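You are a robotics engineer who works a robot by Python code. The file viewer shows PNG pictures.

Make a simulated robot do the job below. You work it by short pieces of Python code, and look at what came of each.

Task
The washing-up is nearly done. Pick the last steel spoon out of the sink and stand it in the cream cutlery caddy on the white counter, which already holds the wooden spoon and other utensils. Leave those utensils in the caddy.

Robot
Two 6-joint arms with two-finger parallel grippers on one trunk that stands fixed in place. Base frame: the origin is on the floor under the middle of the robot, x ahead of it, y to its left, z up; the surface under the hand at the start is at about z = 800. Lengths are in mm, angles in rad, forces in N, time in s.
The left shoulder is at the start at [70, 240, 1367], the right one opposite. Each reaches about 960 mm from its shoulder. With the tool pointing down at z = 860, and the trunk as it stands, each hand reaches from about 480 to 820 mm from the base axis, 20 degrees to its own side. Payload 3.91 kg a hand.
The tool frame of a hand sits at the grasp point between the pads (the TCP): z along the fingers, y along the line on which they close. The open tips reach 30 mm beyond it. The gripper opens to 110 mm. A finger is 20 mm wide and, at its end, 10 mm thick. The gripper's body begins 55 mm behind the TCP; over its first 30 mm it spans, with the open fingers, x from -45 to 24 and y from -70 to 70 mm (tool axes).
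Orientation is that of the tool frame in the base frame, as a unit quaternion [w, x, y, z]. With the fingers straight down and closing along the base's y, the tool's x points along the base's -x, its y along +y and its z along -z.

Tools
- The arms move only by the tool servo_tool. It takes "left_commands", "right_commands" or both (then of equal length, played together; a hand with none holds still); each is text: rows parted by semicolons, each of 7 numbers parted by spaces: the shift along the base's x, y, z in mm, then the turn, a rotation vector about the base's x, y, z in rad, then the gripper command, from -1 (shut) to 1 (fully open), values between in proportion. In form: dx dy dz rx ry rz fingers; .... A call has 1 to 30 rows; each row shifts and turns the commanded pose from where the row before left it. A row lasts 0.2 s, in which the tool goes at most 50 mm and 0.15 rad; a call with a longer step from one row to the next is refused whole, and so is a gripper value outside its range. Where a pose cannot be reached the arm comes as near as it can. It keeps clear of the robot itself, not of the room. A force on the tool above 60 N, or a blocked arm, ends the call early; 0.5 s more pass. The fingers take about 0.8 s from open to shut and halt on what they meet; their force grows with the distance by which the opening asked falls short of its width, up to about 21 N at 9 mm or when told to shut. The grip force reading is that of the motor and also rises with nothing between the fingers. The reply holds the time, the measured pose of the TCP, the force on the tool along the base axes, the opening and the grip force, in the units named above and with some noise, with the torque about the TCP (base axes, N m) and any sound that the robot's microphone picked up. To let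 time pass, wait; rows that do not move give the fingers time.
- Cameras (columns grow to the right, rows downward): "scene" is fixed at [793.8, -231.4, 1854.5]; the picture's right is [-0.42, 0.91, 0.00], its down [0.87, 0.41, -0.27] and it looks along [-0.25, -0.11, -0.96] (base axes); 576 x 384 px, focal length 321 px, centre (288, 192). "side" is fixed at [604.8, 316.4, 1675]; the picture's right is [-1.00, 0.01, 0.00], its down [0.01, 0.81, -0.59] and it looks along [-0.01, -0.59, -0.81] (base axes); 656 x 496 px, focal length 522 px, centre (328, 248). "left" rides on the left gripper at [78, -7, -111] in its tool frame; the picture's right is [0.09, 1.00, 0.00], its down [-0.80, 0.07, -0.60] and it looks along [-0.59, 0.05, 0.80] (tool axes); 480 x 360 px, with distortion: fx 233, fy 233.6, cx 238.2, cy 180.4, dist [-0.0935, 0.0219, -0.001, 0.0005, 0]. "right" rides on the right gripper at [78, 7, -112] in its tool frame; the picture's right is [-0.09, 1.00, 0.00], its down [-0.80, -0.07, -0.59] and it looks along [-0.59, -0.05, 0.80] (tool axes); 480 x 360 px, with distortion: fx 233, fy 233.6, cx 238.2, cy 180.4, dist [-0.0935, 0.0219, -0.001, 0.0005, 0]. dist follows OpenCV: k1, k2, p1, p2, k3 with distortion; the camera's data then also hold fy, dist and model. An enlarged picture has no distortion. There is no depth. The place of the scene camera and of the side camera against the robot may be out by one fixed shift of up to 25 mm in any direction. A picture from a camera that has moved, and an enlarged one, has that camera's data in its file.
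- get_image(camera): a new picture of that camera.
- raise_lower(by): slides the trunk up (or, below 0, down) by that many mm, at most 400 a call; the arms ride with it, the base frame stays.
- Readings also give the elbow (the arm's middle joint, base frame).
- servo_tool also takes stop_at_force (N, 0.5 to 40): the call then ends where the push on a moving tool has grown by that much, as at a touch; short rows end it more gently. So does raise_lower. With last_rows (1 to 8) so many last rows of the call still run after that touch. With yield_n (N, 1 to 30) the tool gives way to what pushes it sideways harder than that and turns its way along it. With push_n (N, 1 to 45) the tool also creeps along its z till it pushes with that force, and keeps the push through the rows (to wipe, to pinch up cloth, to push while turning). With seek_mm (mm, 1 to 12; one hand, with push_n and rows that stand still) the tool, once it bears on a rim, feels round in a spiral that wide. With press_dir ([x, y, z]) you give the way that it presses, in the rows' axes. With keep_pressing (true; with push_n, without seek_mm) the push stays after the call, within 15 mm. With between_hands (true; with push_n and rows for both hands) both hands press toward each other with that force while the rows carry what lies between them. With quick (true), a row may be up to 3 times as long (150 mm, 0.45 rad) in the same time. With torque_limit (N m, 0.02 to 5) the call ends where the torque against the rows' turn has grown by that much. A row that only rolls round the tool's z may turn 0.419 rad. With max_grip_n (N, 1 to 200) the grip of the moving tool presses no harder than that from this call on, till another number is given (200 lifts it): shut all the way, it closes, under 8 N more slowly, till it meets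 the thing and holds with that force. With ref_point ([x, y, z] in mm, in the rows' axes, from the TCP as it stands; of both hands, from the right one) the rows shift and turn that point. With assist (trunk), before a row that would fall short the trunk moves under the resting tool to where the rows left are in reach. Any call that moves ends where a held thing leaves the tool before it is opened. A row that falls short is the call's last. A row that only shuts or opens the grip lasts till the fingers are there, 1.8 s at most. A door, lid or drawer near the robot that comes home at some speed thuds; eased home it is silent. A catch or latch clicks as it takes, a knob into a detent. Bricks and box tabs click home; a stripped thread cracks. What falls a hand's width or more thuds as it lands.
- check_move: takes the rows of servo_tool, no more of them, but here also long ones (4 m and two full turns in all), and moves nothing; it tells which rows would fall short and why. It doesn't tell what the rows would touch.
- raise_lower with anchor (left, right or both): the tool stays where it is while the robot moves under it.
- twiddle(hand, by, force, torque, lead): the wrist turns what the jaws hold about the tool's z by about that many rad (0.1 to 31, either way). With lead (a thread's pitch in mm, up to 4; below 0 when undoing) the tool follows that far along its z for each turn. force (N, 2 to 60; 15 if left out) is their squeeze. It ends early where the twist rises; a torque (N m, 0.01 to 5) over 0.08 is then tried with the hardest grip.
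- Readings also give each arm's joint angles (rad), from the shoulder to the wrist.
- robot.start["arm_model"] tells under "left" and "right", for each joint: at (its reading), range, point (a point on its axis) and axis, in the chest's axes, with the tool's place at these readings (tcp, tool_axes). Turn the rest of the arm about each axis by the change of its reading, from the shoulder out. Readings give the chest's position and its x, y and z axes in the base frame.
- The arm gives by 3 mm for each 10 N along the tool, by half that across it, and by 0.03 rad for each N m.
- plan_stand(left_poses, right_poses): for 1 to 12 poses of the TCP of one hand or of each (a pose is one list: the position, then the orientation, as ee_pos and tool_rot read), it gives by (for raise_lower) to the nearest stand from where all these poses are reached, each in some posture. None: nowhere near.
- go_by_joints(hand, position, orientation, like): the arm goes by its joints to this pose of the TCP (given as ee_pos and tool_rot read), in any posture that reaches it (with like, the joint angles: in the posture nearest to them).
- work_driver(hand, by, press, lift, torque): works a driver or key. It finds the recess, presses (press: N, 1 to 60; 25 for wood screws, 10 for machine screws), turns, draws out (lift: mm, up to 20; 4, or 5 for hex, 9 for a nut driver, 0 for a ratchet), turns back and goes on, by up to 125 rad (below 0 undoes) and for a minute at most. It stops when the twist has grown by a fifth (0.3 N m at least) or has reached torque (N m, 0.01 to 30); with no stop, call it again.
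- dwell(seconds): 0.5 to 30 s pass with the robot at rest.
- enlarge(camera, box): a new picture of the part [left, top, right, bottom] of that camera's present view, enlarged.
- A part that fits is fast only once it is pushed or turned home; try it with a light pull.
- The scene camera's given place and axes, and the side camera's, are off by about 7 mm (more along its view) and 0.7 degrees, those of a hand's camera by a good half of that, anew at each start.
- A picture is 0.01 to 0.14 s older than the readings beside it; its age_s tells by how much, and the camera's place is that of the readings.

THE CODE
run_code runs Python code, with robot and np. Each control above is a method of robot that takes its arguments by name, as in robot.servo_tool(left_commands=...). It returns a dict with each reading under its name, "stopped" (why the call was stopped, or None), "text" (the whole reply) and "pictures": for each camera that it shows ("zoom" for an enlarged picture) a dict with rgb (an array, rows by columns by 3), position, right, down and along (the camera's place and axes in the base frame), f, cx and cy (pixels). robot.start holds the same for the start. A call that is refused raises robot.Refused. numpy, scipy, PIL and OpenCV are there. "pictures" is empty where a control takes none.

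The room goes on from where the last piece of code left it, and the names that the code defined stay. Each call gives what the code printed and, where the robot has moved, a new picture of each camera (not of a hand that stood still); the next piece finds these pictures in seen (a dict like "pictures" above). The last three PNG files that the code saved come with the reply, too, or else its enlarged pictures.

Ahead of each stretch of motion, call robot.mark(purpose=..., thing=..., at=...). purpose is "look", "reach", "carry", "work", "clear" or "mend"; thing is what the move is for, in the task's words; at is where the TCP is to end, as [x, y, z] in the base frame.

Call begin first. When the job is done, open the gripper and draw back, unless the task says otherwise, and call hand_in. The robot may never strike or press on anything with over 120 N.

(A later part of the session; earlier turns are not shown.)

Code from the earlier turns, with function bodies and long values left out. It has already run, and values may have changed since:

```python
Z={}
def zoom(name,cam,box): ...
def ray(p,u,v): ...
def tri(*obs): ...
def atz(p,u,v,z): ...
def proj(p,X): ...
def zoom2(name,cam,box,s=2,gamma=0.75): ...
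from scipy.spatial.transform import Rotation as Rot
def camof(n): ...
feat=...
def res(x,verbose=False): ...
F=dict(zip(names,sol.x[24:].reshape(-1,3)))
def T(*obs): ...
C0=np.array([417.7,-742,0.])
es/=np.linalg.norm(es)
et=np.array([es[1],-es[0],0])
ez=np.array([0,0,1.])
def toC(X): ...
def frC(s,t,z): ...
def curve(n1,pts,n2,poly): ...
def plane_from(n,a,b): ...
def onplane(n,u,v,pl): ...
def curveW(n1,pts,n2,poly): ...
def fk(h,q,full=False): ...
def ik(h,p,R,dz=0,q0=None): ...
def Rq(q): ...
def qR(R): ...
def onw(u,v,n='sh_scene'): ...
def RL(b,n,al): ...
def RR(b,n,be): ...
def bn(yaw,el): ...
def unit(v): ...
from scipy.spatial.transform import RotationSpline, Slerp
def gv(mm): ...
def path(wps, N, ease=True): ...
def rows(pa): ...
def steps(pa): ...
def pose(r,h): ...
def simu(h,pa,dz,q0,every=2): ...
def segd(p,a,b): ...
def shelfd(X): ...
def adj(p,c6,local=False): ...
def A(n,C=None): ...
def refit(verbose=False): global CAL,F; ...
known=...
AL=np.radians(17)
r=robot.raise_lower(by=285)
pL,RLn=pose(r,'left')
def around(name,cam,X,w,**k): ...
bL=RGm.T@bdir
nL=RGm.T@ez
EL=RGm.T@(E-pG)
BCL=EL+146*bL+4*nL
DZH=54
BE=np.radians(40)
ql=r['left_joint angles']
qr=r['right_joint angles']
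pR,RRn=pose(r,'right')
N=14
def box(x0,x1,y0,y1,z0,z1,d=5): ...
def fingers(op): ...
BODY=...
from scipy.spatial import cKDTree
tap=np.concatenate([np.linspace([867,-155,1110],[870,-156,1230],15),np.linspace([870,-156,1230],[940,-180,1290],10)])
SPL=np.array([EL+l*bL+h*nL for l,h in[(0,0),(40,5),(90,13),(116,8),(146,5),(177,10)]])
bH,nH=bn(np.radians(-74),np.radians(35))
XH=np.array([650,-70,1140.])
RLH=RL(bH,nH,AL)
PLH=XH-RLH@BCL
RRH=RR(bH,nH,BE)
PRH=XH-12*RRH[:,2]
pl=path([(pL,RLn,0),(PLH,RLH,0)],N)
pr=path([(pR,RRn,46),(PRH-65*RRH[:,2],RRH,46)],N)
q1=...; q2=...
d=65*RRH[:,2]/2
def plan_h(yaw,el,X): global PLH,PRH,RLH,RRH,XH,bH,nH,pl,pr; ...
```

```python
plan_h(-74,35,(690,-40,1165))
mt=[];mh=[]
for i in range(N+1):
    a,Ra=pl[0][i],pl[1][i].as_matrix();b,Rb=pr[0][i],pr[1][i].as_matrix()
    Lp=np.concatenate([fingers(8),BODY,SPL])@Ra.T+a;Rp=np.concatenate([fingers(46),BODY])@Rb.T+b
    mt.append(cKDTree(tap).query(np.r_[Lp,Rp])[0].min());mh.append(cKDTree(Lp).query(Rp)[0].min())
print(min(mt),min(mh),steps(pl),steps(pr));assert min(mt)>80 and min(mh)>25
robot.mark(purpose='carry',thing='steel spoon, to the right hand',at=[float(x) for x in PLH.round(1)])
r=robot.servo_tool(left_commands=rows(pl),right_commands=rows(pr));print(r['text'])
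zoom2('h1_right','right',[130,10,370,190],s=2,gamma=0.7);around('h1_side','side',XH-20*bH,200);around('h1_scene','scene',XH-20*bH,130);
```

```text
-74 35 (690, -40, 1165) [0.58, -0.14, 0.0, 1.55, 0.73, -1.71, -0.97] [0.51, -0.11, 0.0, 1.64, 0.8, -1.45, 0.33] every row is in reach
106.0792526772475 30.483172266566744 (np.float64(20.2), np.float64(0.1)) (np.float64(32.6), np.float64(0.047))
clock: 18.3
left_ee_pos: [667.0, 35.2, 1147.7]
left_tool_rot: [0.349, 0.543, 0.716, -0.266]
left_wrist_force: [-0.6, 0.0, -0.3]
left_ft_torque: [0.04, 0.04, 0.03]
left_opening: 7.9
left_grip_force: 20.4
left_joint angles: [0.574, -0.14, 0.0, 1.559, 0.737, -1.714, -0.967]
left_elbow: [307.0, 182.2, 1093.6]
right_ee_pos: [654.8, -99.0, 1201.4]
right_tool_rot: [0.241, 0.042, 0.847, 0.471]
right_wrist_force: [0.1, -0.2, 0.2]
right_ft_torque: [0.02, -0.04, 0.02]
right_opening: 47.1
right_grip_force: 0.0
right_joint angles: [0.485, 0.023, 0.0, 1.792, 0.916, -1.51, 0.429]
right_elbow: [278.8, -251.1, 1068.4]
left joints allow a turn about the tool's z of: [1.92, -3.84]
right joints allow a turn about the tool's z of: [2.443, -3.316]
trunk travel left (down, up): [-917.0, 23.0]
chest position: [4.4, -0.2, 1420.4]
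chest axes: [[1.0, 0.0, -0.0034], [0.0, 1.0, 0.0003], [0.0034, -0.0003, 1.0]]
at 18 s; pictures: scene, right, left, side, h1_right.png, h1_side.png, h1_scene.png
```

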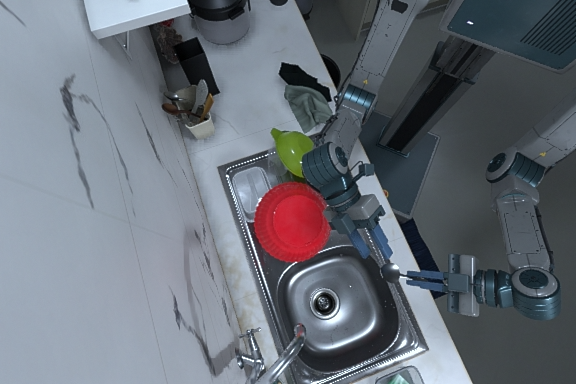

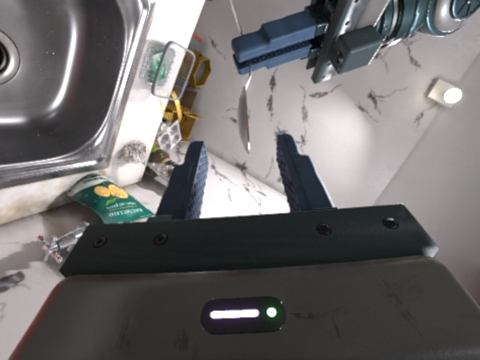

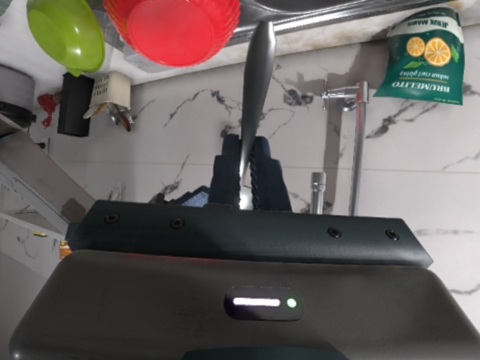

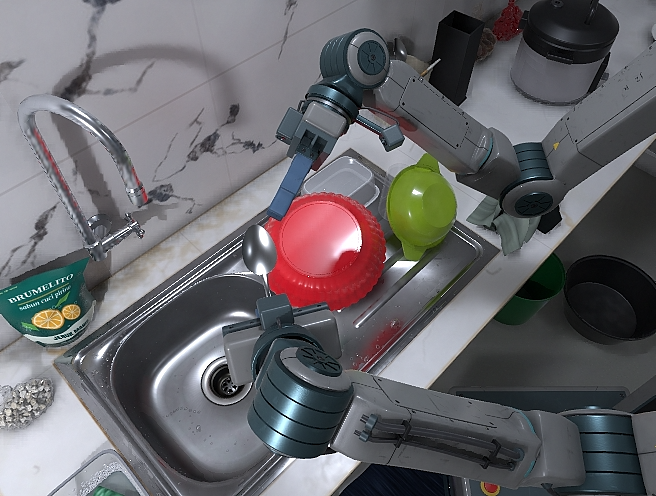

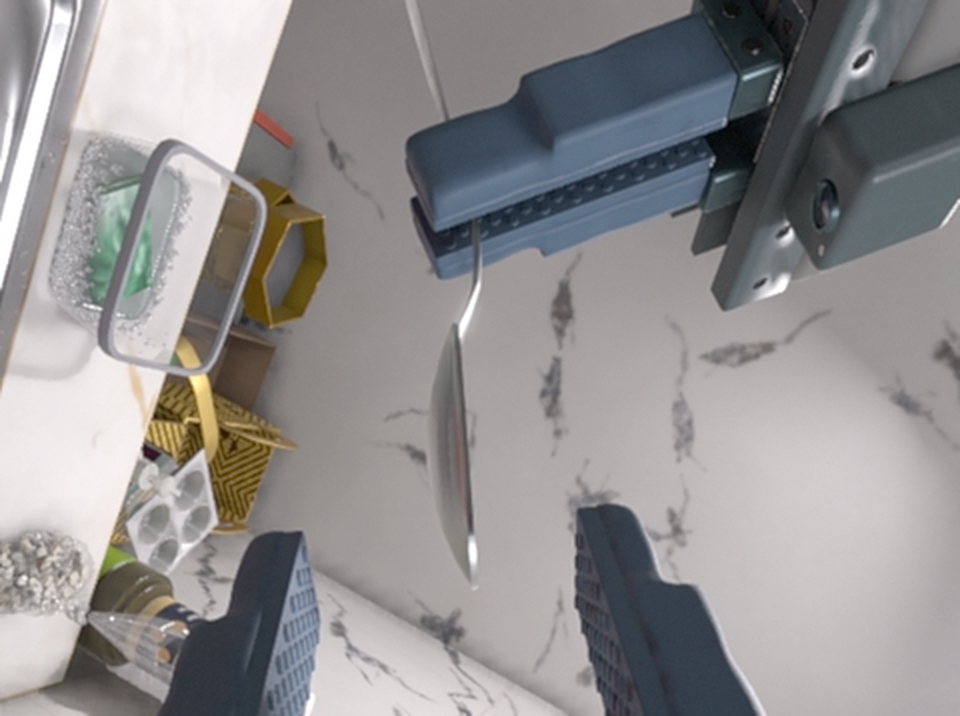

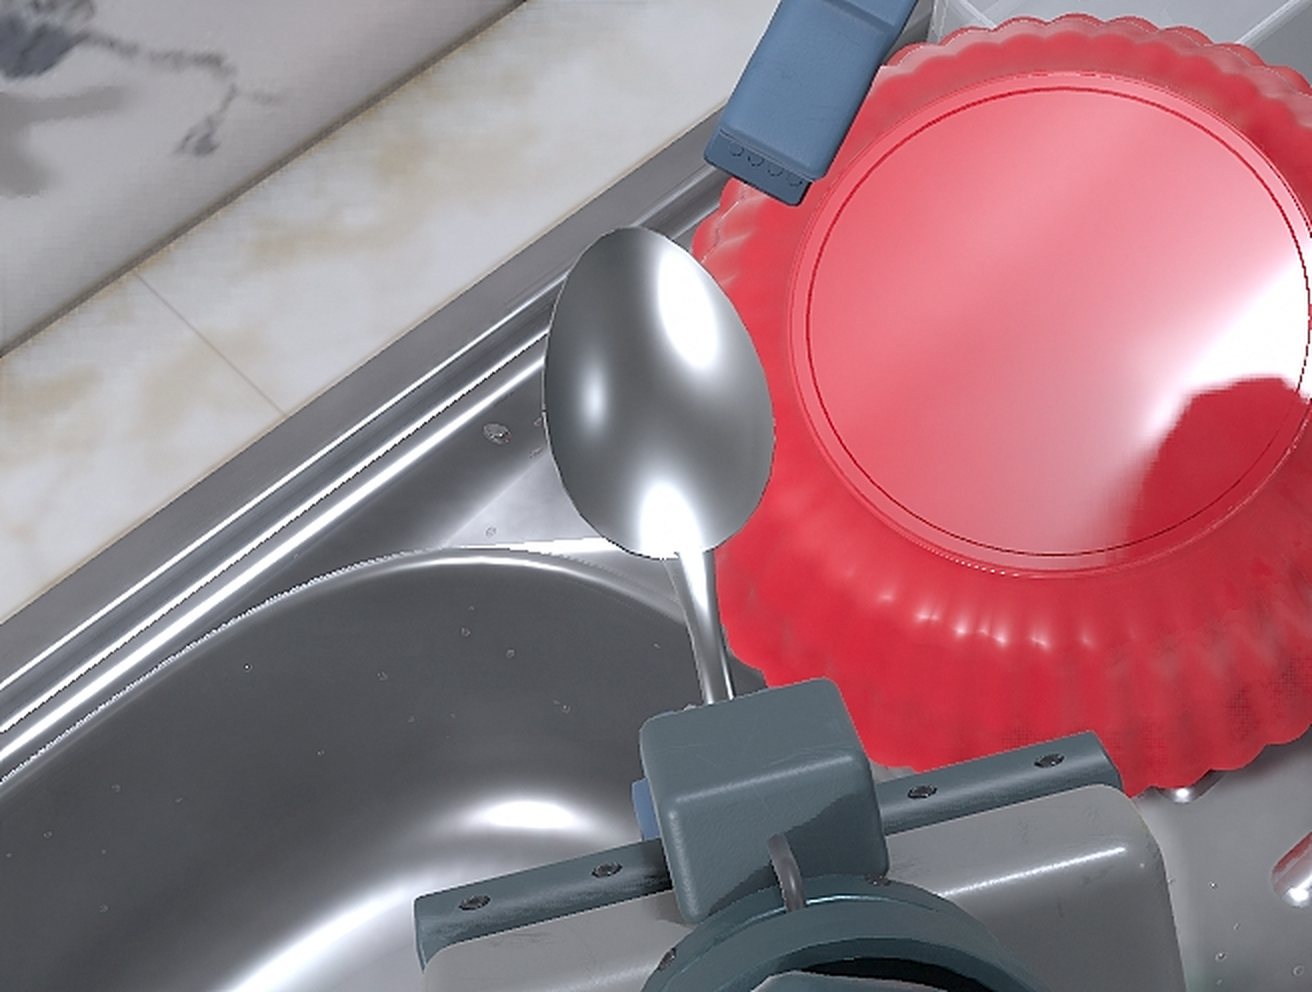

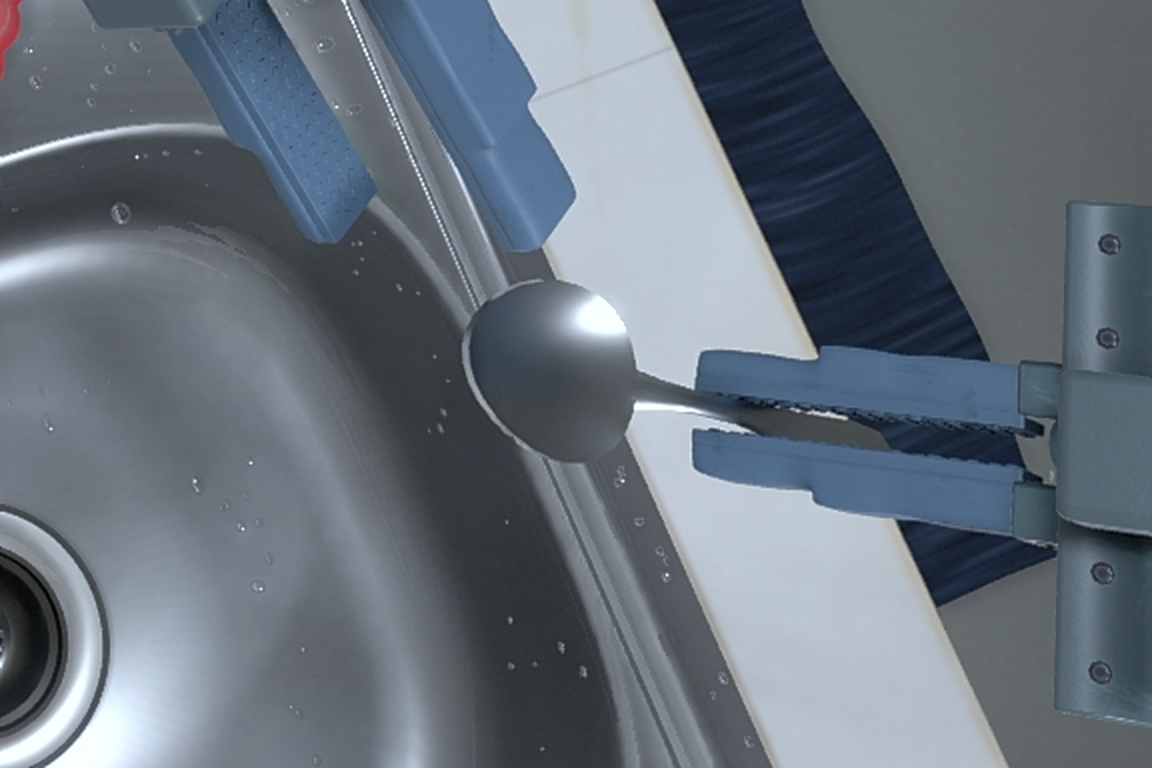

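```python
pR,RRn=pose(r,'right');pL,RLn=pose(r,'left')
TR=lambda v:pR+RRn@np.array(v,float);TL=lambda v:pL+RLn@np.array(v,float)
new=[(TR([10,-23.5,30]),('h1_right',301,530)),(TR([10,23.5,30]),('h1_right',579,509)),
(TR([-10,-23.5,30]),('h1_side',703,155)),(TR([10,-23.5,30]),('h1_side',801,206)),
(TR([0,23.5,30]),('h1_side',768,158)),
(TR([-10,-23.5,30]),('h1_scene',337,243)),(TR([10,-23.5,30]),('h1_scene',378,189))]
for X,(n,u,v) in new: print(n,proj(A(n),X),(u,v))
known+=new
feat['bt2']=[('h1_right',475,586),('h1_side',622,229),('h1_scene',463,350)]
feat['nk2']=[('h1_right',460,335),('h1_side',692,555),('h1_scene',636,391)]
refit()
tb=RRn.T@(F['bt2']-pR);nk=RRn.T@(F['nk2']-pR);print('tip',tb,'neck',nk,'mid',(tb+nk)/2,'model',RRn.T@(TL(BCL)-pR))
mid=(tb+nk)/2
for u,v in [(428,445),(467,445)]:
    o,d=ray(A('h1_right'),u,v);X=o+d*((TR(mid)-o)@d);print(RRn.T@(X-pR))
```

```text
h1_right [307.  524.7] (301, 530)
h1_right [571.1 502.9] (579, 509)
h1_side [701.5 152.9] (703, 155)
h1_side [794.6 201.4] (801, 206)
h1_side [763.1 153.3] (768, 158)
h1_scene [337.8 241.4] (337, 243)
h1_scene [380.7 186.2] (378, 189)
btip sp_side [-0.7 -1.1  0.2] 0.8
sneck c_side [ 1.  -0.1 -0.1] 0.7
wall1 Pscene [ 8.   0.5 -2.1] 3.8
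known g1_left [ 0.2 -1.6  0.7] 1.2
known g1_scene [-2.  -3.1 -0.7] 1.2
scene [-5.1 14.9 -4.1] [-0.09, -0.32, 0.01]
side [ 3.1 10.9  4.8] [0.38, 0.32, 0.43]
left [-3.   1.3 -0.2] [0.06, -0.37, -0.15]
right [-1.5 -0.8  1. ] [0.01, 0.12, 0.05]
tip [-17.6   5.6  52.3] neck [21.4  6.4 99.5] mid [ 1.9  6.  75.9] model [ 0.2 -0.2 75.2]
[ 4.9 -2.5 76.8]
[ 4.1  6.2 76.8]
at 18 s; pictures: none, as the robot has not moved
```

```python
tgt=TR([1.5,1.8,65])
robot.mark(purpose='reach',thing='bowl of the steel spoon, held by the left hand',at=[float(x) for x in tgt.round(1)])
pr=path([(pR,RRn,46),(tgt,RRn,30)],6)
r=robot.servo_tool(right_commands=rows(pr)+f'; 0 0 0 0 0 0 {gv(30):.3f}; 0 0 0 0 0 0 -1');print(r['text'])
zoom2('h2_right','right',[130,10,370,215],s=2,gamma=0.7);around('h2_side','side',XH-10*bH,200);around('h2_scene','scene',XH-10*bH,130);
```

```text
clock: 20.8
left_ee_pos: [666.9, 35.1, 1148.2]
left_tool_rot: [0.35, 0.542, 0.716, -0.267]
left_wrist_force: [-0.8, -0.5, -1.1]
left_mean force: [-0.16, -0.27, -0.48]
left_ft_torque: [-0.03, 0.0, 0.02]
left_opening: 7.8
left_grip_force: 21.7
left_joint angles: [0.574, -0.14, 0.0, 1.56, 0.738, -1.714, -0.967]
left_elbow: [307.0, 182.2, 1093.6]
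right_ee_pos: [682.5, -48.6, 1174.5]
right_tool_rot: [0.241, 0.042, 0.848, 0.471]
right_wrist_force: [-0.2, 0.1, 1.2]
right_mean force: [-0.09, 0.11, 0.15]
right_ft_torque: [0.1, 0.03, -0.03]
right_opening: 9.2
right_grip_force: 21.4
right_joint angles: [0.504, -0.112, 0.0, 1.662, 0.792, -1.454, 0.33]
right_elbow: [286.4, -192.7, 1075.8]
right joints allow a turn about the tool's z of: [2.618, -3.316]
trunk travel left (down, up): [-917.0, 23.0]
chest position: [4.4, 0.1, 1420.4]
chest axes: [[1.0, 0.0, -0.0034], [0.0, 1.0, 0.0001], [0.0034, -0.0001, 1.0]]
at 21 s; pictures: scene, right, side, h2_right.png, h2_side.png, h2_scene.png
```

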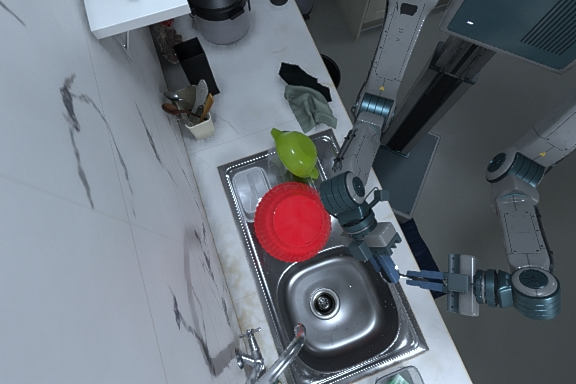

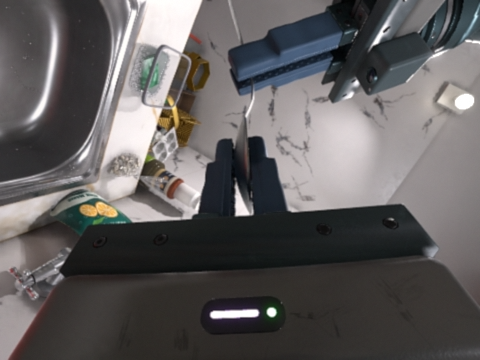

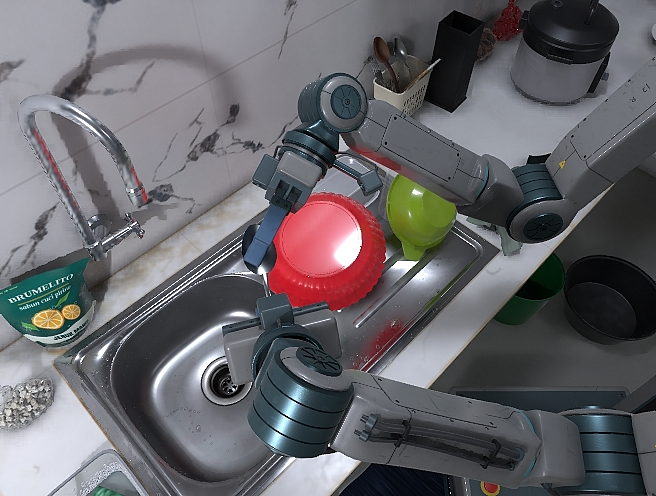

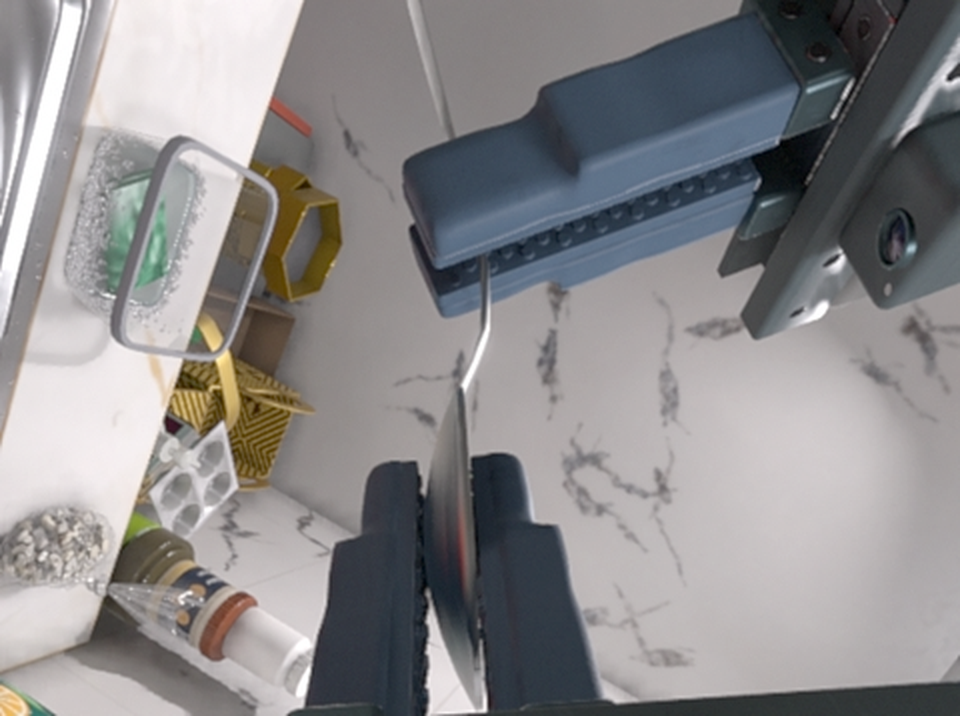

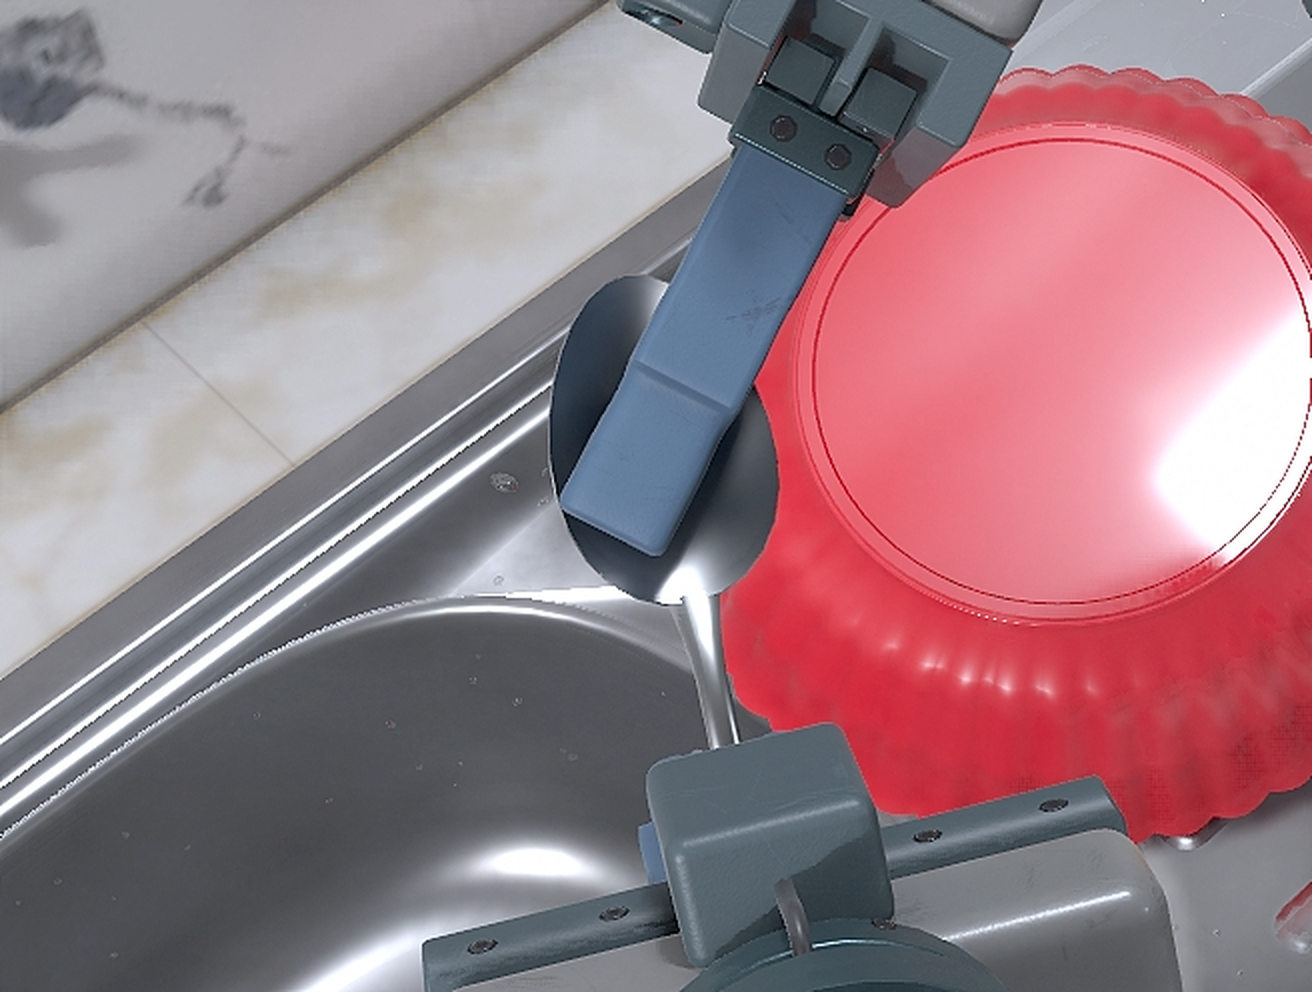

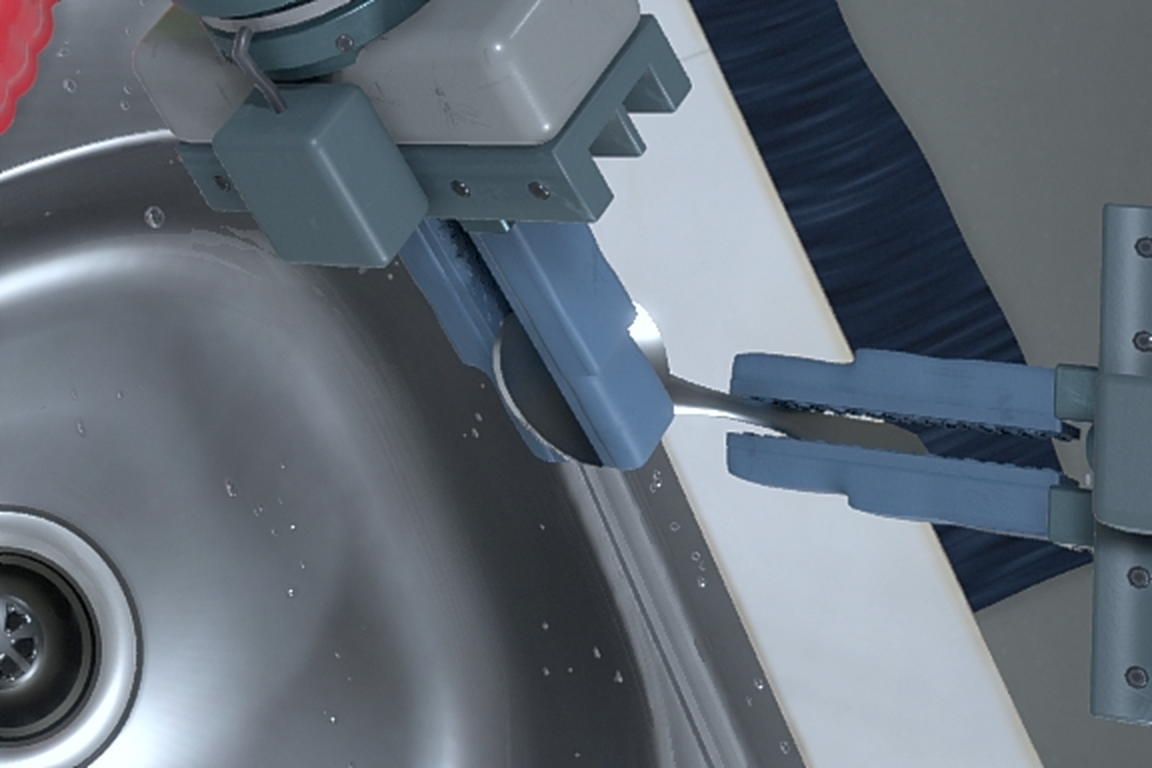

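```python
pL,RLn=pose(r,'left');pR,RRn=pose(r,'right')
footR_model=RRn.T@(TL([76.1,0.3,9.0])-pR);print('foot model',footR_model)
tgt=pL-110*RLn[:,2]
robot.mark(purpose='clear',thing='steel spoon, now in the right hand',at=[float(x) for x in tgt.round(1)])
pl=path([(pL,RLn,40),(tgt,RLn,110)],6)
r=robot.servo_tool(left_commands=f'0 0 0 0 0 0 {gv(40):.3f}; '+rows(pl));print(r['text'])
zoom2('h3_left','left',[130,40,370,220],s=2,gamma=0.7);around('h3_side','side',XH-60*bH,240);around('h3_scene','scene',XH-50*bH,110);
```

```text
foot model [ 93.2  -3.8 123.5]
clock: 23.4
left_ee_pos: [642.6, 118.9, 1214.8]
left_tool_rot: [0.349, 0.54, 0.718, -0.266]
left_wrist_force: [0.2, -0.4, 0.8]
left_ft_torque: [0.02, 0.01, -0.03]
left_opening: 109.4
left_grip_force: 0.1
left_joint angles: [0.62, 0.059, 0.0, 1.716, 0.967, -1.834, -0.799]
left_elbow: [322.5, 263.7, 1099.3]
right_ee_pos: [682.6, -48.4, 1174.0]
right_tool_rot: [0.239, 0.041, 0.849, 0.47]
right_wrist_force: [0.3, -0.8, -0.3]
right_ft_torque: [0.0, -0.03, -0.01]
right_opening: 9.1
right_grip_force: 20.6
right_joint angles: [0.506, -0.112, 0.0, 1.662, 0.789, -1.456, 0.328]
right_elbow: [283.6, -195.5, 1073.9]
left joints allow a turn about the tool's z of: [2.094, -3.665]
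trunk travel left (down, up): [-917.0, 23.0]
chest position: [4.9, -0.2, 1419.4]
chest axes: [[1.0, 0.0, -0.0035], [0.0, 1.0, -0.0003], [0.0035, 0.0003, 1.0]]
at 23 s; pictures: scene, left, side, h3_left.png, h3_side.png, h3_scene.png
```

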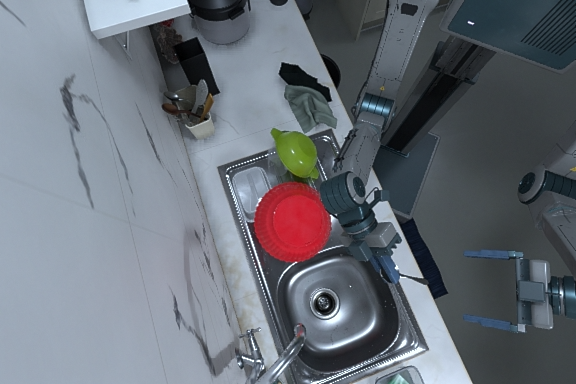

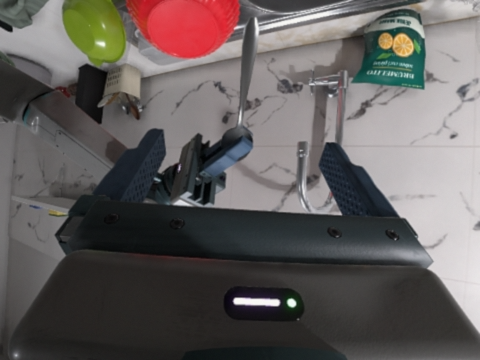

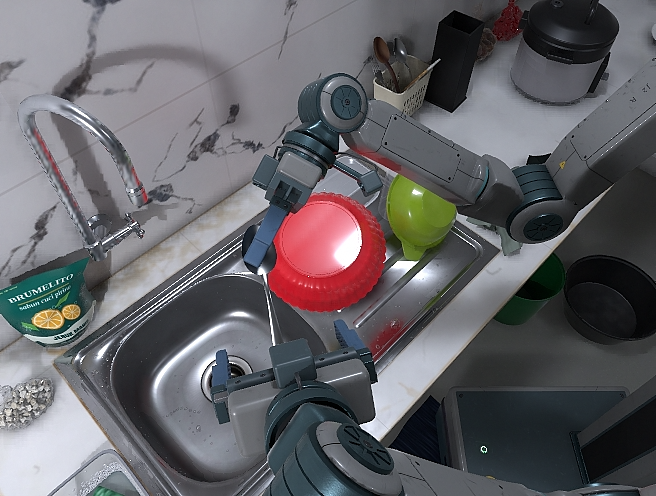

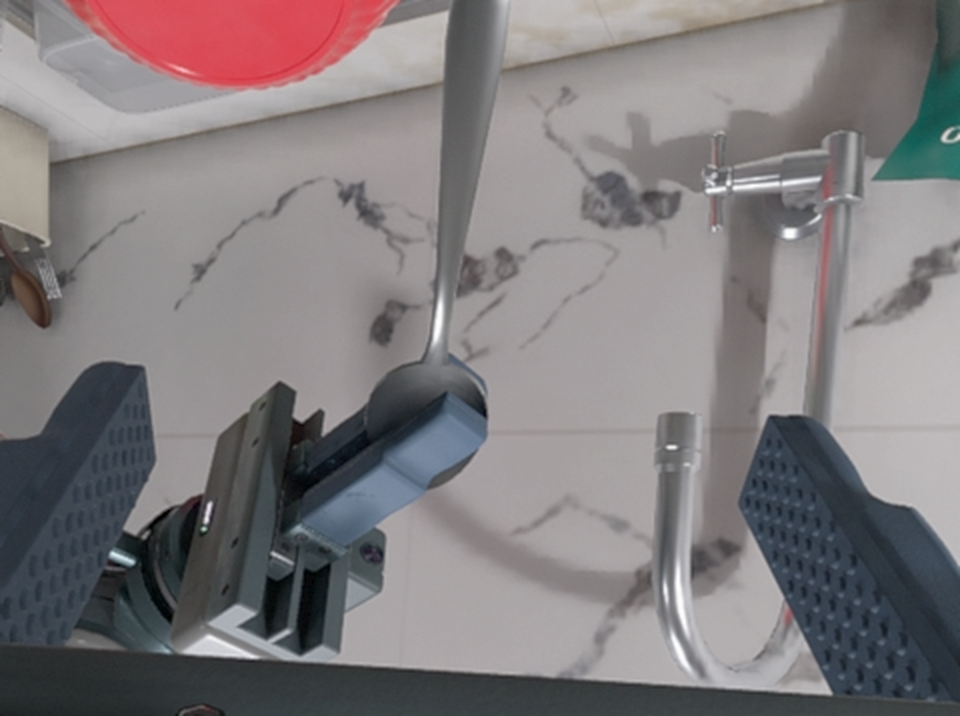

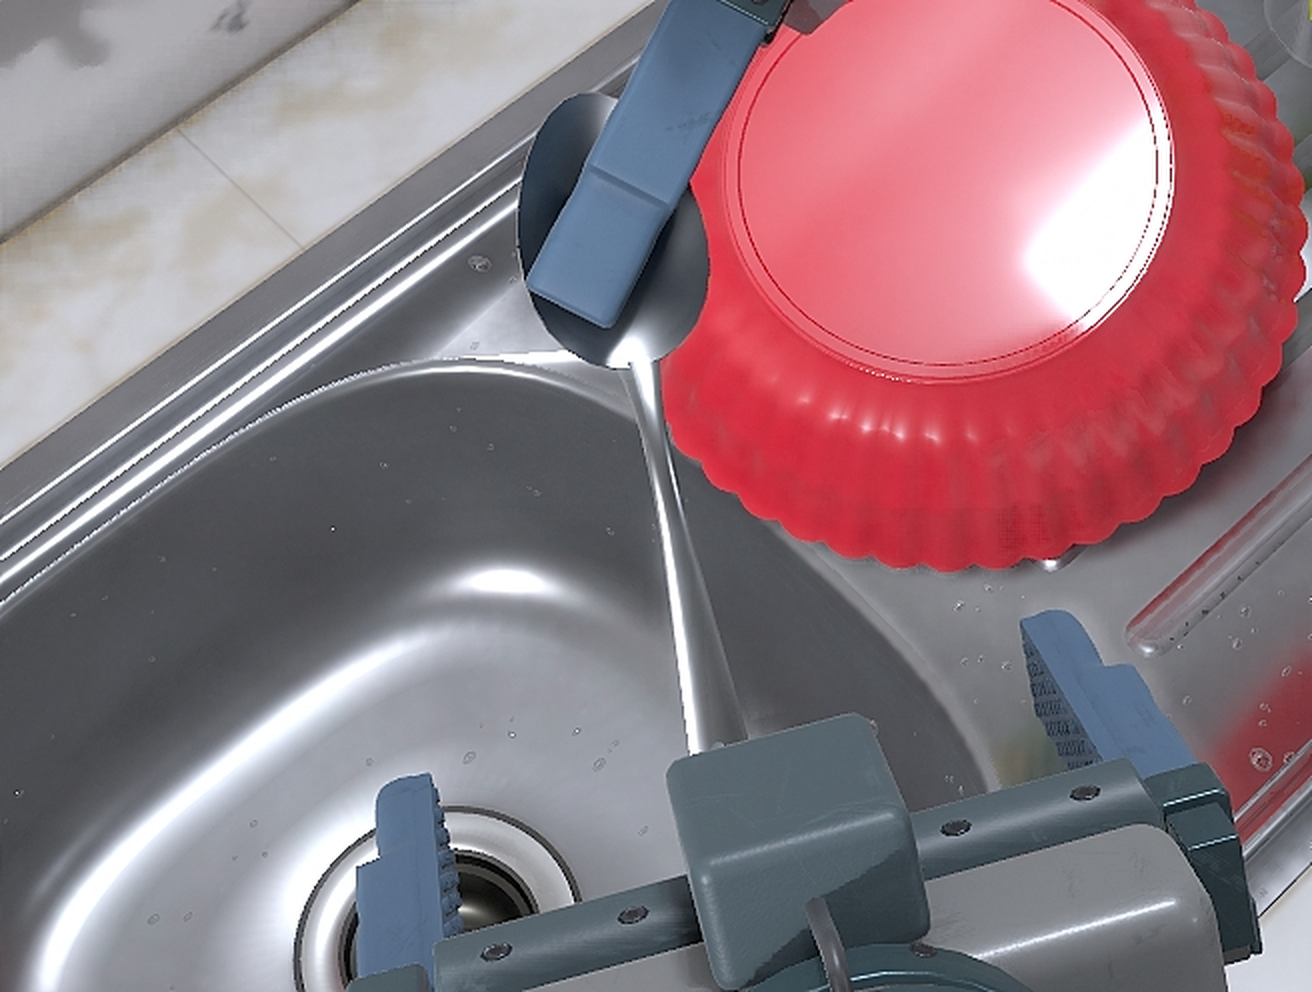

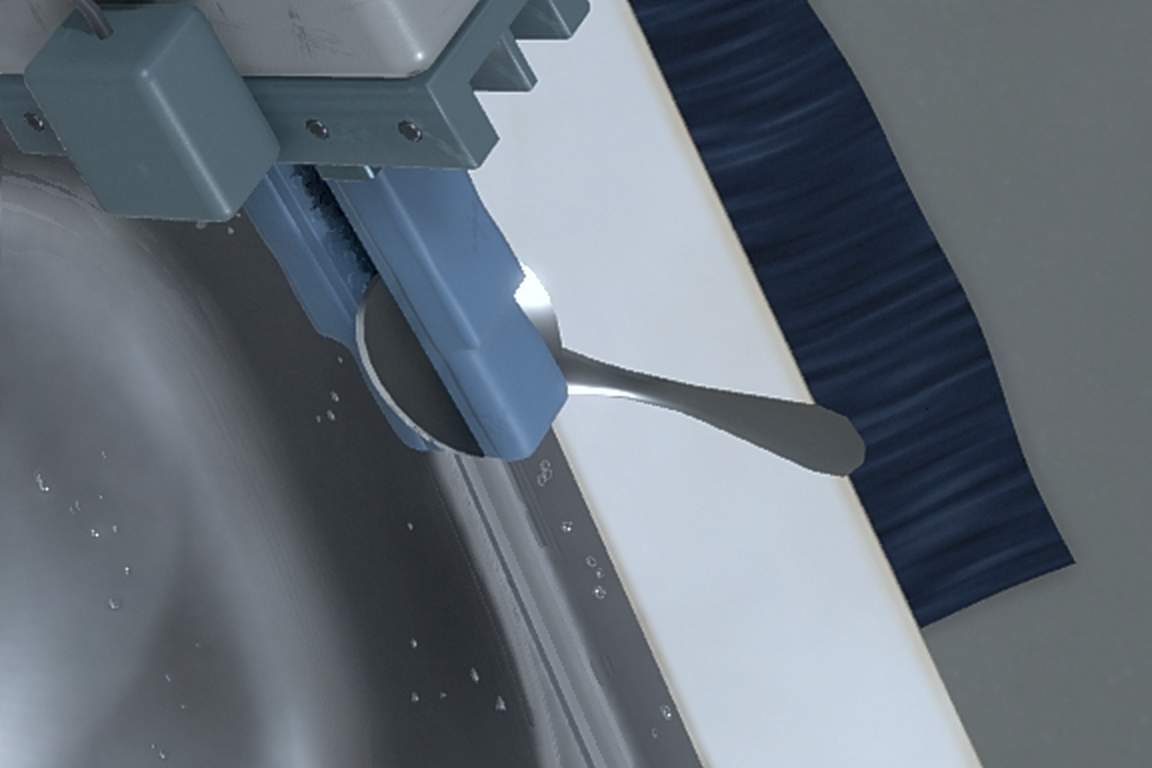

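```python
pR,RRn=pose(r,'right');Z['h3f_left']=seen['left']
ft=T(('h3_scene',864,455),('h3f_left',254,17));print(ft,RRn.T@(ft[0]-pR))
nk=T(('h3_side',642,362),('h3_left',435,362));print(nk,RRn.T@(nk[0]-pR))
print('rim check',[toC(atz(A('c_scene'),u,v,910)) for u,v in [(400,163),(600,572),(700,440),(385,460)]],[toC(atz(A('c_side'),u,v,910)) for u,v in [(420,572),(590,610)]])
FOOT=np.array([93.2,-3.5,123.5]);bR=unit(np.array([0,-3.5,11.])-FOOT);nR=np.array([0,1.,0]);wR=np.cross(bR,nR)
Lg=[0,8,29,49,67,81,94,106,116];Hh=[0,.8,3,7,11,13.5,14.5,12.5,8];Ww=[5,12.6,12.2,9,7,6,5,6,9]
HND=np.array([FOOT+l*bR+np.interp(l,Lg,Hh)*nR+k*np.interp(l,Lg,Ww)/2*wR for l in np.arange(0,117,3.) for k in(-1,0,1)])
BWL=np.array([FOOT+(146+31*q*np.cos(a))*bR+19*q*np.sin(a)*wR+(-1+9*q*q)*nR for a in np.linspace(0,6.28,30) for q in(.5,1)])
def ribbon(pts,hw,th=0,d=1.5):
    pts=np.array(pts,float);L=np.r_[0,np.cumsum(np.linalg.norm(np.diff(pts,axis=0),axis=1))];o=[]
    for l in np.arange(0,L[-1],d):
        c=np.array([np.interp(l,L,pts[:,i]) for i in range(3)]);w=np.interp(l,L,hw)
        for s in np.linspace(-w,w,int(2*w/d)+2):
            for k in([-th,th] if th else [0]): o.append(c+[s,k,0])
    return np.array(o)
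OB={'steel':ribbon([(-45.9,-30,803),(-42.7,-5.5,860.5),(-43.5,5.9,882),(-43.8,16.4,895),(-44.8,30.4,902),(-45,36,911),(-46,47,929),(-46.6,58,947),(-47,64,956)],[6,4.5,3,2.5,4.5,15,19,14,3],1),
'wood':ribbon([(6,-28,803),(10.6,-7,849),(11.9,4.7,873),(13.4,16,896),(13.3,27.7,914),(14.5,42,928),(14,48,937),(13,61,955),(12.4,74,973),(12,80,982)],[7,7,6.5,5.5,5,6,16,20,15,3],2.5),
'white':ribbon([(-18,30,803),(-18,-17,886),(-18,-30,906),(-18,-47,934),(-18,-62,958),(-18,-69,971)],[7,8,24,30,25,10],2),
'orange':ribbon([(36,30,803),(37,-26,900),(38,-41,925),(39,-69,970)],[6,6,14,17],2),
'fork':ribbon([(52,-28,803),(52,16,893),(52,31,903),(52,40,915),(50,66,956)],[6,3,4,10,9],1)}
cw=[]
for z in np.arange(803,911,2.):
    k=(z-803)/107;hs=60+11*k;ht=32+8*k
    for s in np.arange(-hs,hs,2.): cw+=[(1+s,ht,z),(1+s,-ht,z)]
    for t in np.arange(-ht,ht,2.): cw+=[(1+hs,t,z),(1-hs,t,z)]
OB['caddy']=np.array(cw);OB['knife']=box(-152,-76,-108,-22,800,1016,5)
OB['bracket']=np.r_[np.linspace([-17,77,1180],[-17,-5,1343],60),np.linspace([-17,77,1338],[-17,-80,1338],60)];OB['shelf']=box(-200,103,-95,85,1343,1368,6)
KD={k:cKDTree(v) for k,v in OB.items()}
MC=np.c_[es,et,ez]
def poseF(foot,ls,lt,ny):
    b=unit(ez+np.tan(np.radians(ls))*es+np.tan(np.radians(lt))*et);n0=np.array([np.cos(np.radians(ny)),np.sin(np.radians(ny)),0]);n=unit(n0-b*(n0@b))
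    R=np.c_[b,n,np.cross(b,n)]@np.c_[bR,nR,wR].T
    return frC(*foot)-R@FOOT,R
def clear(p,R,op=9.2):
    out={}
    for nm,pts in [('spoon',np.r_[HND,BWL]),('fing',fingers(op)),('body',BODY),('wrist',np.array([[0,0,-190.]]))]:
        X=(pts@R.T+p-C0)@MC;d={k:t.query(X)[0].min() for k,t in KD.items()};d['wall']=(80.5+0.075*X[:,0]-X[:,1]).min()
        k=min(d,key=d.get);out[nm]=(round(float(d[k]),1),k)
    return out
resu=[]
for ny in [0,20]:
  for fs in [-3,1,5,9,13]:
    for ft_ in [4,10,16,21]:
      for ls in [0,-4,-8,-12]:
        for lt in [-4,0,4]:
            p,R=poseF((fs,ft_,804),ls,lt,ny);b=R@bR
            c=clear(p,R,22);sp=c['spoon'][0]
            if sp<3.5 or c['fing'][0]<3: continue
            for up in range(15,121,15):
                X=(HND@R.T+p+up*b-C0)@MC;sp=min(sp,min(KD[k].query(X)[0].min() for k in['steel','wood','white','orange','caddy']))
            resu.append((round(min(sp,c['fing'][0]),1),ny,fs,ft_,ls,lt,c))
resu.sort(key=lambda a:-a[0])
for a in resu[:16]: print(a)
```

```text
(array([ 657. ,   75.6, 1081.8]), array([0.4, 0.4])) [ 92.9  -2.5 126.1]
(array([ 680. ,  -14.1, 1152.8]), array([0.1, 0.1])) [20.1  2.1 34.9]
rim check [array([-69.4,   4.9, 910. ]), array([ 72.4,  -1.6, 910. ]), array([ 46.5, -40.3, 910. ]), array([ 16.1,  39.8, 910. ])] [array([ 71.5,  -1.1, 910. ]), array([ 57.2, -39. , 910. ])]
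(8.3, 20, 5, 16, -12, 0, {'spoon': (8.3, 'wood'), 'fing': (8.6, 'wood'), 'body': (1.3, 'knife'), 'wrist': (128.1, 'knife')})
(7.6, 0, 5, 21, -12, -4, {'spoon': (7.6, 'caddy'), 'fing': (10.4, 'steel'), 'body': (7.2, 'white'), 'wrist': (144.0, 'orange')})
(np.float64(7.5), 0, 9, 16, -12, 0, {'spoon': (8.9, 'wood'), 'fing': (9.2, 'wood'), 'body': (12.3, 'white'), 'wrist': (147.2, 'wall')})
(np.float64(7.4), 0, 9, 21, -12, -4, {'spoon': (7.6, 'caddy'), 'fing': (12.1, 'wood'), 'body': (7.3, 'white'), 'wrist': (144.0, 'orange')})
(7.3, 20, 5, 10, -12, 4, {'spoon': (8.3, 'wood'), 'fing': (7.3, 'wood'), 'body': (2.4, 'knife'), 'wrist': (133.0, 'knife')})
(6.8, 0, 5, 16, -12, 0, {'spoon': (8.2, 'white'), 'fing': (6.8, 'steel'), 'body': (12.2, 'white'), 'wrist': (146.9, 'wall')})
(6.5, 0, 9, 10, -12, 4, {'spoon': (9.1, 'wood'), 'fing': (6.5, 'steel'), 'body': (18.0, 'white'), 'wrist': (131.9, 'wall')})
(6.5, 20, 1, 21, -12, -4, {'spoon': (6.5, 'caddy'), 'fing': (14.5, 'wood'), 'body': (1.2, 'knife'), 'wrist': (119.5, 'knife')})
(6.5, 20, 5, 21, -12, -4, {'spoon': (6.5, 'caddy'), 'fing': (11.7, 'wood'), 'body': (0.8, 'knife'), 'wrist': (122.3, 'knife')})
(np.float64(6.4), 0, 5, 16, -12, -4, {'spoon': (7.8, 'white'), 'fing': (13.9, 'steel'), 'body': (8.4, 'white'), 'wrist': (144.4, 'orange')})
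(np.float64(6.1), 0, 1, 21, -8, -4, {'spoon': (6.2, 'white'), 'fing': (11.2, 'wood'), 'body': (8.5, 'white'), 'wrist': (140.6, 'orange')})
(5.9, 20, 1, 21, -8, -4, {'spoon': (5.9, 'wood'), 'fing': (8.9, 'wood'), 'body': (6.9, 'knife'), 'wrist': (133.7, 'knife')})
(5.9, 20, 1, 21, -12, 0, {'spoon': (5.9, 'caddy'), 'fing': (7.1, 'steel'), 'body': (1.0, 'knife'), 'wrist': (125.5, 'knife')})
(5.9, 20, 5, 21, -12, 0, {'spoon': (5.9, 'caddy'), 'fing': (6.0, 'wood'), 'body': (1.3, 'knife'), 'wrist': (128.1, 'knife')})
(5.8, 0, 5, 16, -8, 0, {'spoon': (6.2, 'wood'), 'fing': (5.8, 'wood'), 'body': (13.9, 'white'), 'wrist': (146.7, 'orange')})
(5.7, 20, 5, 16, -12, -4, {'spoon': (5.7, 'wood'), 'fing': (15.4, 'wood'), 'body': (0.8, 'knife'), 'wrist': (122.4, 'knife')})
at 23 s; pictures: none, as the robot has not moved
```

```python
FOOT=np.array([93.0,-3.0,124.8])
def clear2(p,R,op=9.2):
    out={}
    for nm,pts in [('spoon',np.r_[HND,BWL]),('fing',fingers(op)),('body',BODY),('wrist',np.array([[0,0,-190.]]))]:
        X=(pts@R.T+p-C0)@MC;d={k:t.query(X)[0].min() for k,t in KD.items()};d['wall']=(80.5+0.075*X[:,0]-X[:,1]).min()
        out[nm]=' '.join(f'{k}:{d[k]:.0f}' for k in sorted(d,key=d.get)[:3])
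    return out
for ny in [0,-8,-15]:
    p,R=poseF((7,14,804),-11,1,ny);print(ny,clear2(p,R,22))
NY=-5
PF,RF=poseF((7,14,804),-11,1,NY);bF=RF@bR
PHv=PF+130*bF
def byfoot(X,R): return np.array(X,float)-R@FOOT
sl=Slerp([0,1],Rot.from_matrix([RRn,RF]))
R1=sl(0.45).as_matrix();R2=sl(0.88).as_matrix()
wps=[(pR,RRn,0),(np.array([590,-370,1140.]),R1,0),(byfoot(frC(135,-10,945),R2),R2,0),(PHv,RF,0)]
print([w[0] for w in wps])
pr=path(wps,28);print(steps(pr))
q=r['right_joint angles']
for i,(p,R) in enumerate(zip(pr[0],pr[1].as_matrix())):
    q,e,pts=ik('right',p,R,DZH,q)
    if i%2==0: print(i,p,'foot',p+R@FOOT,toC(p+R@FOOT),np.round(q,2).tolist(),round(e),'shelf',round(min(shelfd(x) for x in np.linspace(pts[3],pts[5],20))),clear(p,R))
print(np.round(ik('right',PF,RF,DZH,q)[0],2).tolist())
d=-130*bF/4
print(robot.check_move(right_commands=rows(pr)+f'; {2*d[0]:.1f} {2*d[1]:.1f} {2*d[2]:.1f} 0 0 0 -1'*2)['text'])
```

```text
0 {'spoon': 'wood:8 white:10 caddy:11', 'fing': 'wood:9 steel:11 caddy:21', 'body': 'white:15 knife:22 wall:28', 'wrist': 'wall:145 orange:152 white:160'}
-8 {'spoon': 'white:10 wood:10 caddy:11', 'fing': 'steel:8 wood:9 caddy:20', 'body': 'white:17 wall:20 knife:31', 'wrist': 'wall:131 orange:154 bracket:156'}
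-15 {'spoon': 'white:9 caddy:10 wood:11', 'fing': 'steel:6 wood:9 caddy:20', 'body': 'wall:13 white:21 orange:29', 'wrist': 'wall:118 bracket:148 orange:158'}
[array([ 682.6,  -48.4, 1174. ]), array([ 590., -370., 1140.]), array([ 475. , -665. , 1095.6]), array([ 405. , -782.8, 1085.8])]
(np.float64(38.0), np.float64(0.11))
0 [ 682.6  -48.4 1174. ] foot [ 656.4   74.4 1082. ] [ 776.6 -347.  1082. ] [0.51, -0.11, 0.0, 1.66, 0.79, -1.46, 0.34] 0 shelf 439 {'spoon': (361.4, 'wall'), 'fing': (346.9, 'wall'), 'body': (298.9, 'wall'), 'wrist': (336.5, 'wall')}
2 [ 679.7  -58.9 1173.1] foot [ 655.6   63.7 1080.2] [ 767.8 -340.7 1080.2] [0.5, -0.09, 0.0, 1.68, 0.78, -1.46, 0.36] 0 shelf 431 {'spoon': (355.9, 'wall'), 'fing': (342.8, 'wall'), 'body': (296.7, 'wall'), 'wrist': (335.2, 'wall')}
4 [ 671.   -90.1 1170.3] foot [ 652.8   31.4 1074.7] [ 741.5 -321.9 1074.7] [0.47, -0.04, 0.0, 1.74, 0.76, -1.48, 0.45] 0 shelf 408 {'spoon': (339.6, 'wall'), 'fing': (330.7, 'wall'), 'body': (290.2, 'wall'), 'wrist': (331.2, 'wall')}
6 [ 656.5 -142.  1165.7] foot [ 647.7  -23.3 1065.3] [ 696.5 -290.4 1065.3] [0.43, 0.06, 0.0, 1.83, 0.74, -1.49, 0.58] 0 shelf 368 {'spoon': (312.5, 'wall'), 'fing': (310.7, 'wall'), 'body': (277.6, 'wall'), 'wrist': (324.0, 'wall')}
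8 [ 636.8 -211.8 1158.9] foot [ 639.4  -99.1 1051.7] [ 633.4 -247.6 1051.7] [0.38, 0.22, 0.0, 1.92, 0.72, -1.5, 0.76] 0 shelf 316 {'spoon': (276.1, 'wall'), 'fing': (279.3, 'wall'), 'body': (252.0, 'wall'), 'wrist': (313.1, 'wall')}
10 [ 615.9 -284.1 1151.1] foot [ 628.7 -179.9 1036.2] [ 564.9 -203.4 1036.2] [0.33, 0.39, 0.0, 1.97, 0.71, -1.51, 0.95] 0 shelf 265 {'spoon': (238.8, 'wall'), 'fing': (243.7, 'wall'), 'body': (224.1, 'wall'), 'wrist': (272.9, 'shelf')}
12 [ 594.3 -356.1 1142. ] foot [ 615.4 -262.9 1019. ] [ 493.  -159.8 1019. ] [0.27, 0.57, 0.0, 2.0, 0.71, -1.5, 1.12] 0 shelf 218 {'spoon': (202.5, 'wall'), 'fing': (207.4, 'wall'), 'body': (197.6, 'wall'), 'wrist': (227.7, 'shelf')}
14 [ 571.8 -427.7 1131.3] foot [ 598.4 -348.1 1000.2] [ 417.2 -117.5 1000.2] [0.21, 0.74, 0.0, 1.99, 0.7, -1.5, 1.29] 0 shelf 176 {'spoon': (167.2, 'wall'), 'fing': (169.5, 'wall'), 'body': (167.8, 'wall'), 'wrist': (187.1, 'shelf')}
16 [ 547.5 -498.7 1119.8] foot [ 576.5 -434.   981.2] [337.5 -78.6 981.2] [0.14, 0.9, 0.0, 1.95, 0.69, -1.5, 1.45] 0 shelf 139 {'spoon': (134.5, 'wall'), 'fing': (133.4, 'wall'), 'body': (132.0, 'shelf'), 'wrist': (149.6, 'shelf')}
18 [ 520.4 -568.5 1108.6] foot [ 548.4 -518.5  963.9] [254.9 -45.2 963.9] [0.06, 1.04, 0.0, 1.88, 0.7, -1.48, 1.58] 0 shelf 106 {'spoon': (105.2, 'wall'), 'fing': (101.4, 'wall'), 'body': (106.7, 'wall'), 'wrist': (115.1, 'shelf')}
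20 [ 489.5 -636.7 1099. ] foot [ 514.  -599.7  949.7] [170.8 -18.9 949.7] [-0.05, 1.18, 0.0, 1.79, 0.74, -1.44, 1.7] 0 shelf 82 {'spoon': (80.4, 'wall'), 'fing': (74.7, 'wall'), 'body': (73.7, 'wall'), 'wrist': (89.0, 'shelf')}
22 [ 455.3 -700.4 1092.1] foot [ 475.4 -673.1  940.1] [ 89.8  -0.7 940.1] [-0.21, 1.36, 0.0, 1.7, 0.84, -1.32, 1.81] 0 shelf 75 {'spoon': (35.5, 'caddy'), 'fing': (54.3, 'wall'), 'body': (47.6, 'wall'), 'wrist': (83.5, 'shelf')}
24 [ 427.7 -746.4 1088.3] foot [ 444.3 -725.1  935. ] [ 30.1   9.3 935. ] [-0.45, 1.57, 0.0, 1.61, 0.98, -1.13, 1.94] 3 shelf 57 {'spoon': (27.8, 'wood'), 'fing': (42.0, 'wall'), 'body': (31.2, 'wall'), 'wrist': (89.1, 'shelf')}
26 [ 410.7 -773.8 1086.4] foot [ 425.  -755.9  932.4] [ -5.9  14.6 932.4] [-0.47, 1.57, 0.0, 1.55, 1.0, -1.14, 1.93] 7 shelf 55 {'spoon': (26.0, 'wood'), 'fing': (35.2, 'wall'), 'body': (21.9, 'wall'), 'wrist': (92.4, 'shelf')}
28 [ 405.  -782.8 1085.8] foot [ 418.5 -766.1  931.6] [-17.8  16.2 931.6] [-0.47, 1.57, 0.0, 1.52, 1.0, -1.14, 1.92] 8 shelf 55 {'spoon': (28.1, 'steel'), 'fing': (33.0, 'wall'), 'body': (18.8, 'wall'), 'wrist': (93.5, 'shelf')}
[-0.1, 1.02, 0.0, 1.38, 0.51, -1.28, 1.66]
right hand would fall short: row 24, 25, 26, 27, 28 (row 24: the arm can't take that pose from this posture; short by 4.0 mm and 0.0 rad; another posture of the arm reaches the last pose; with assist the robot looks for a place from which the rows are in reach)
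at 23 s; pictures: scene, side
```

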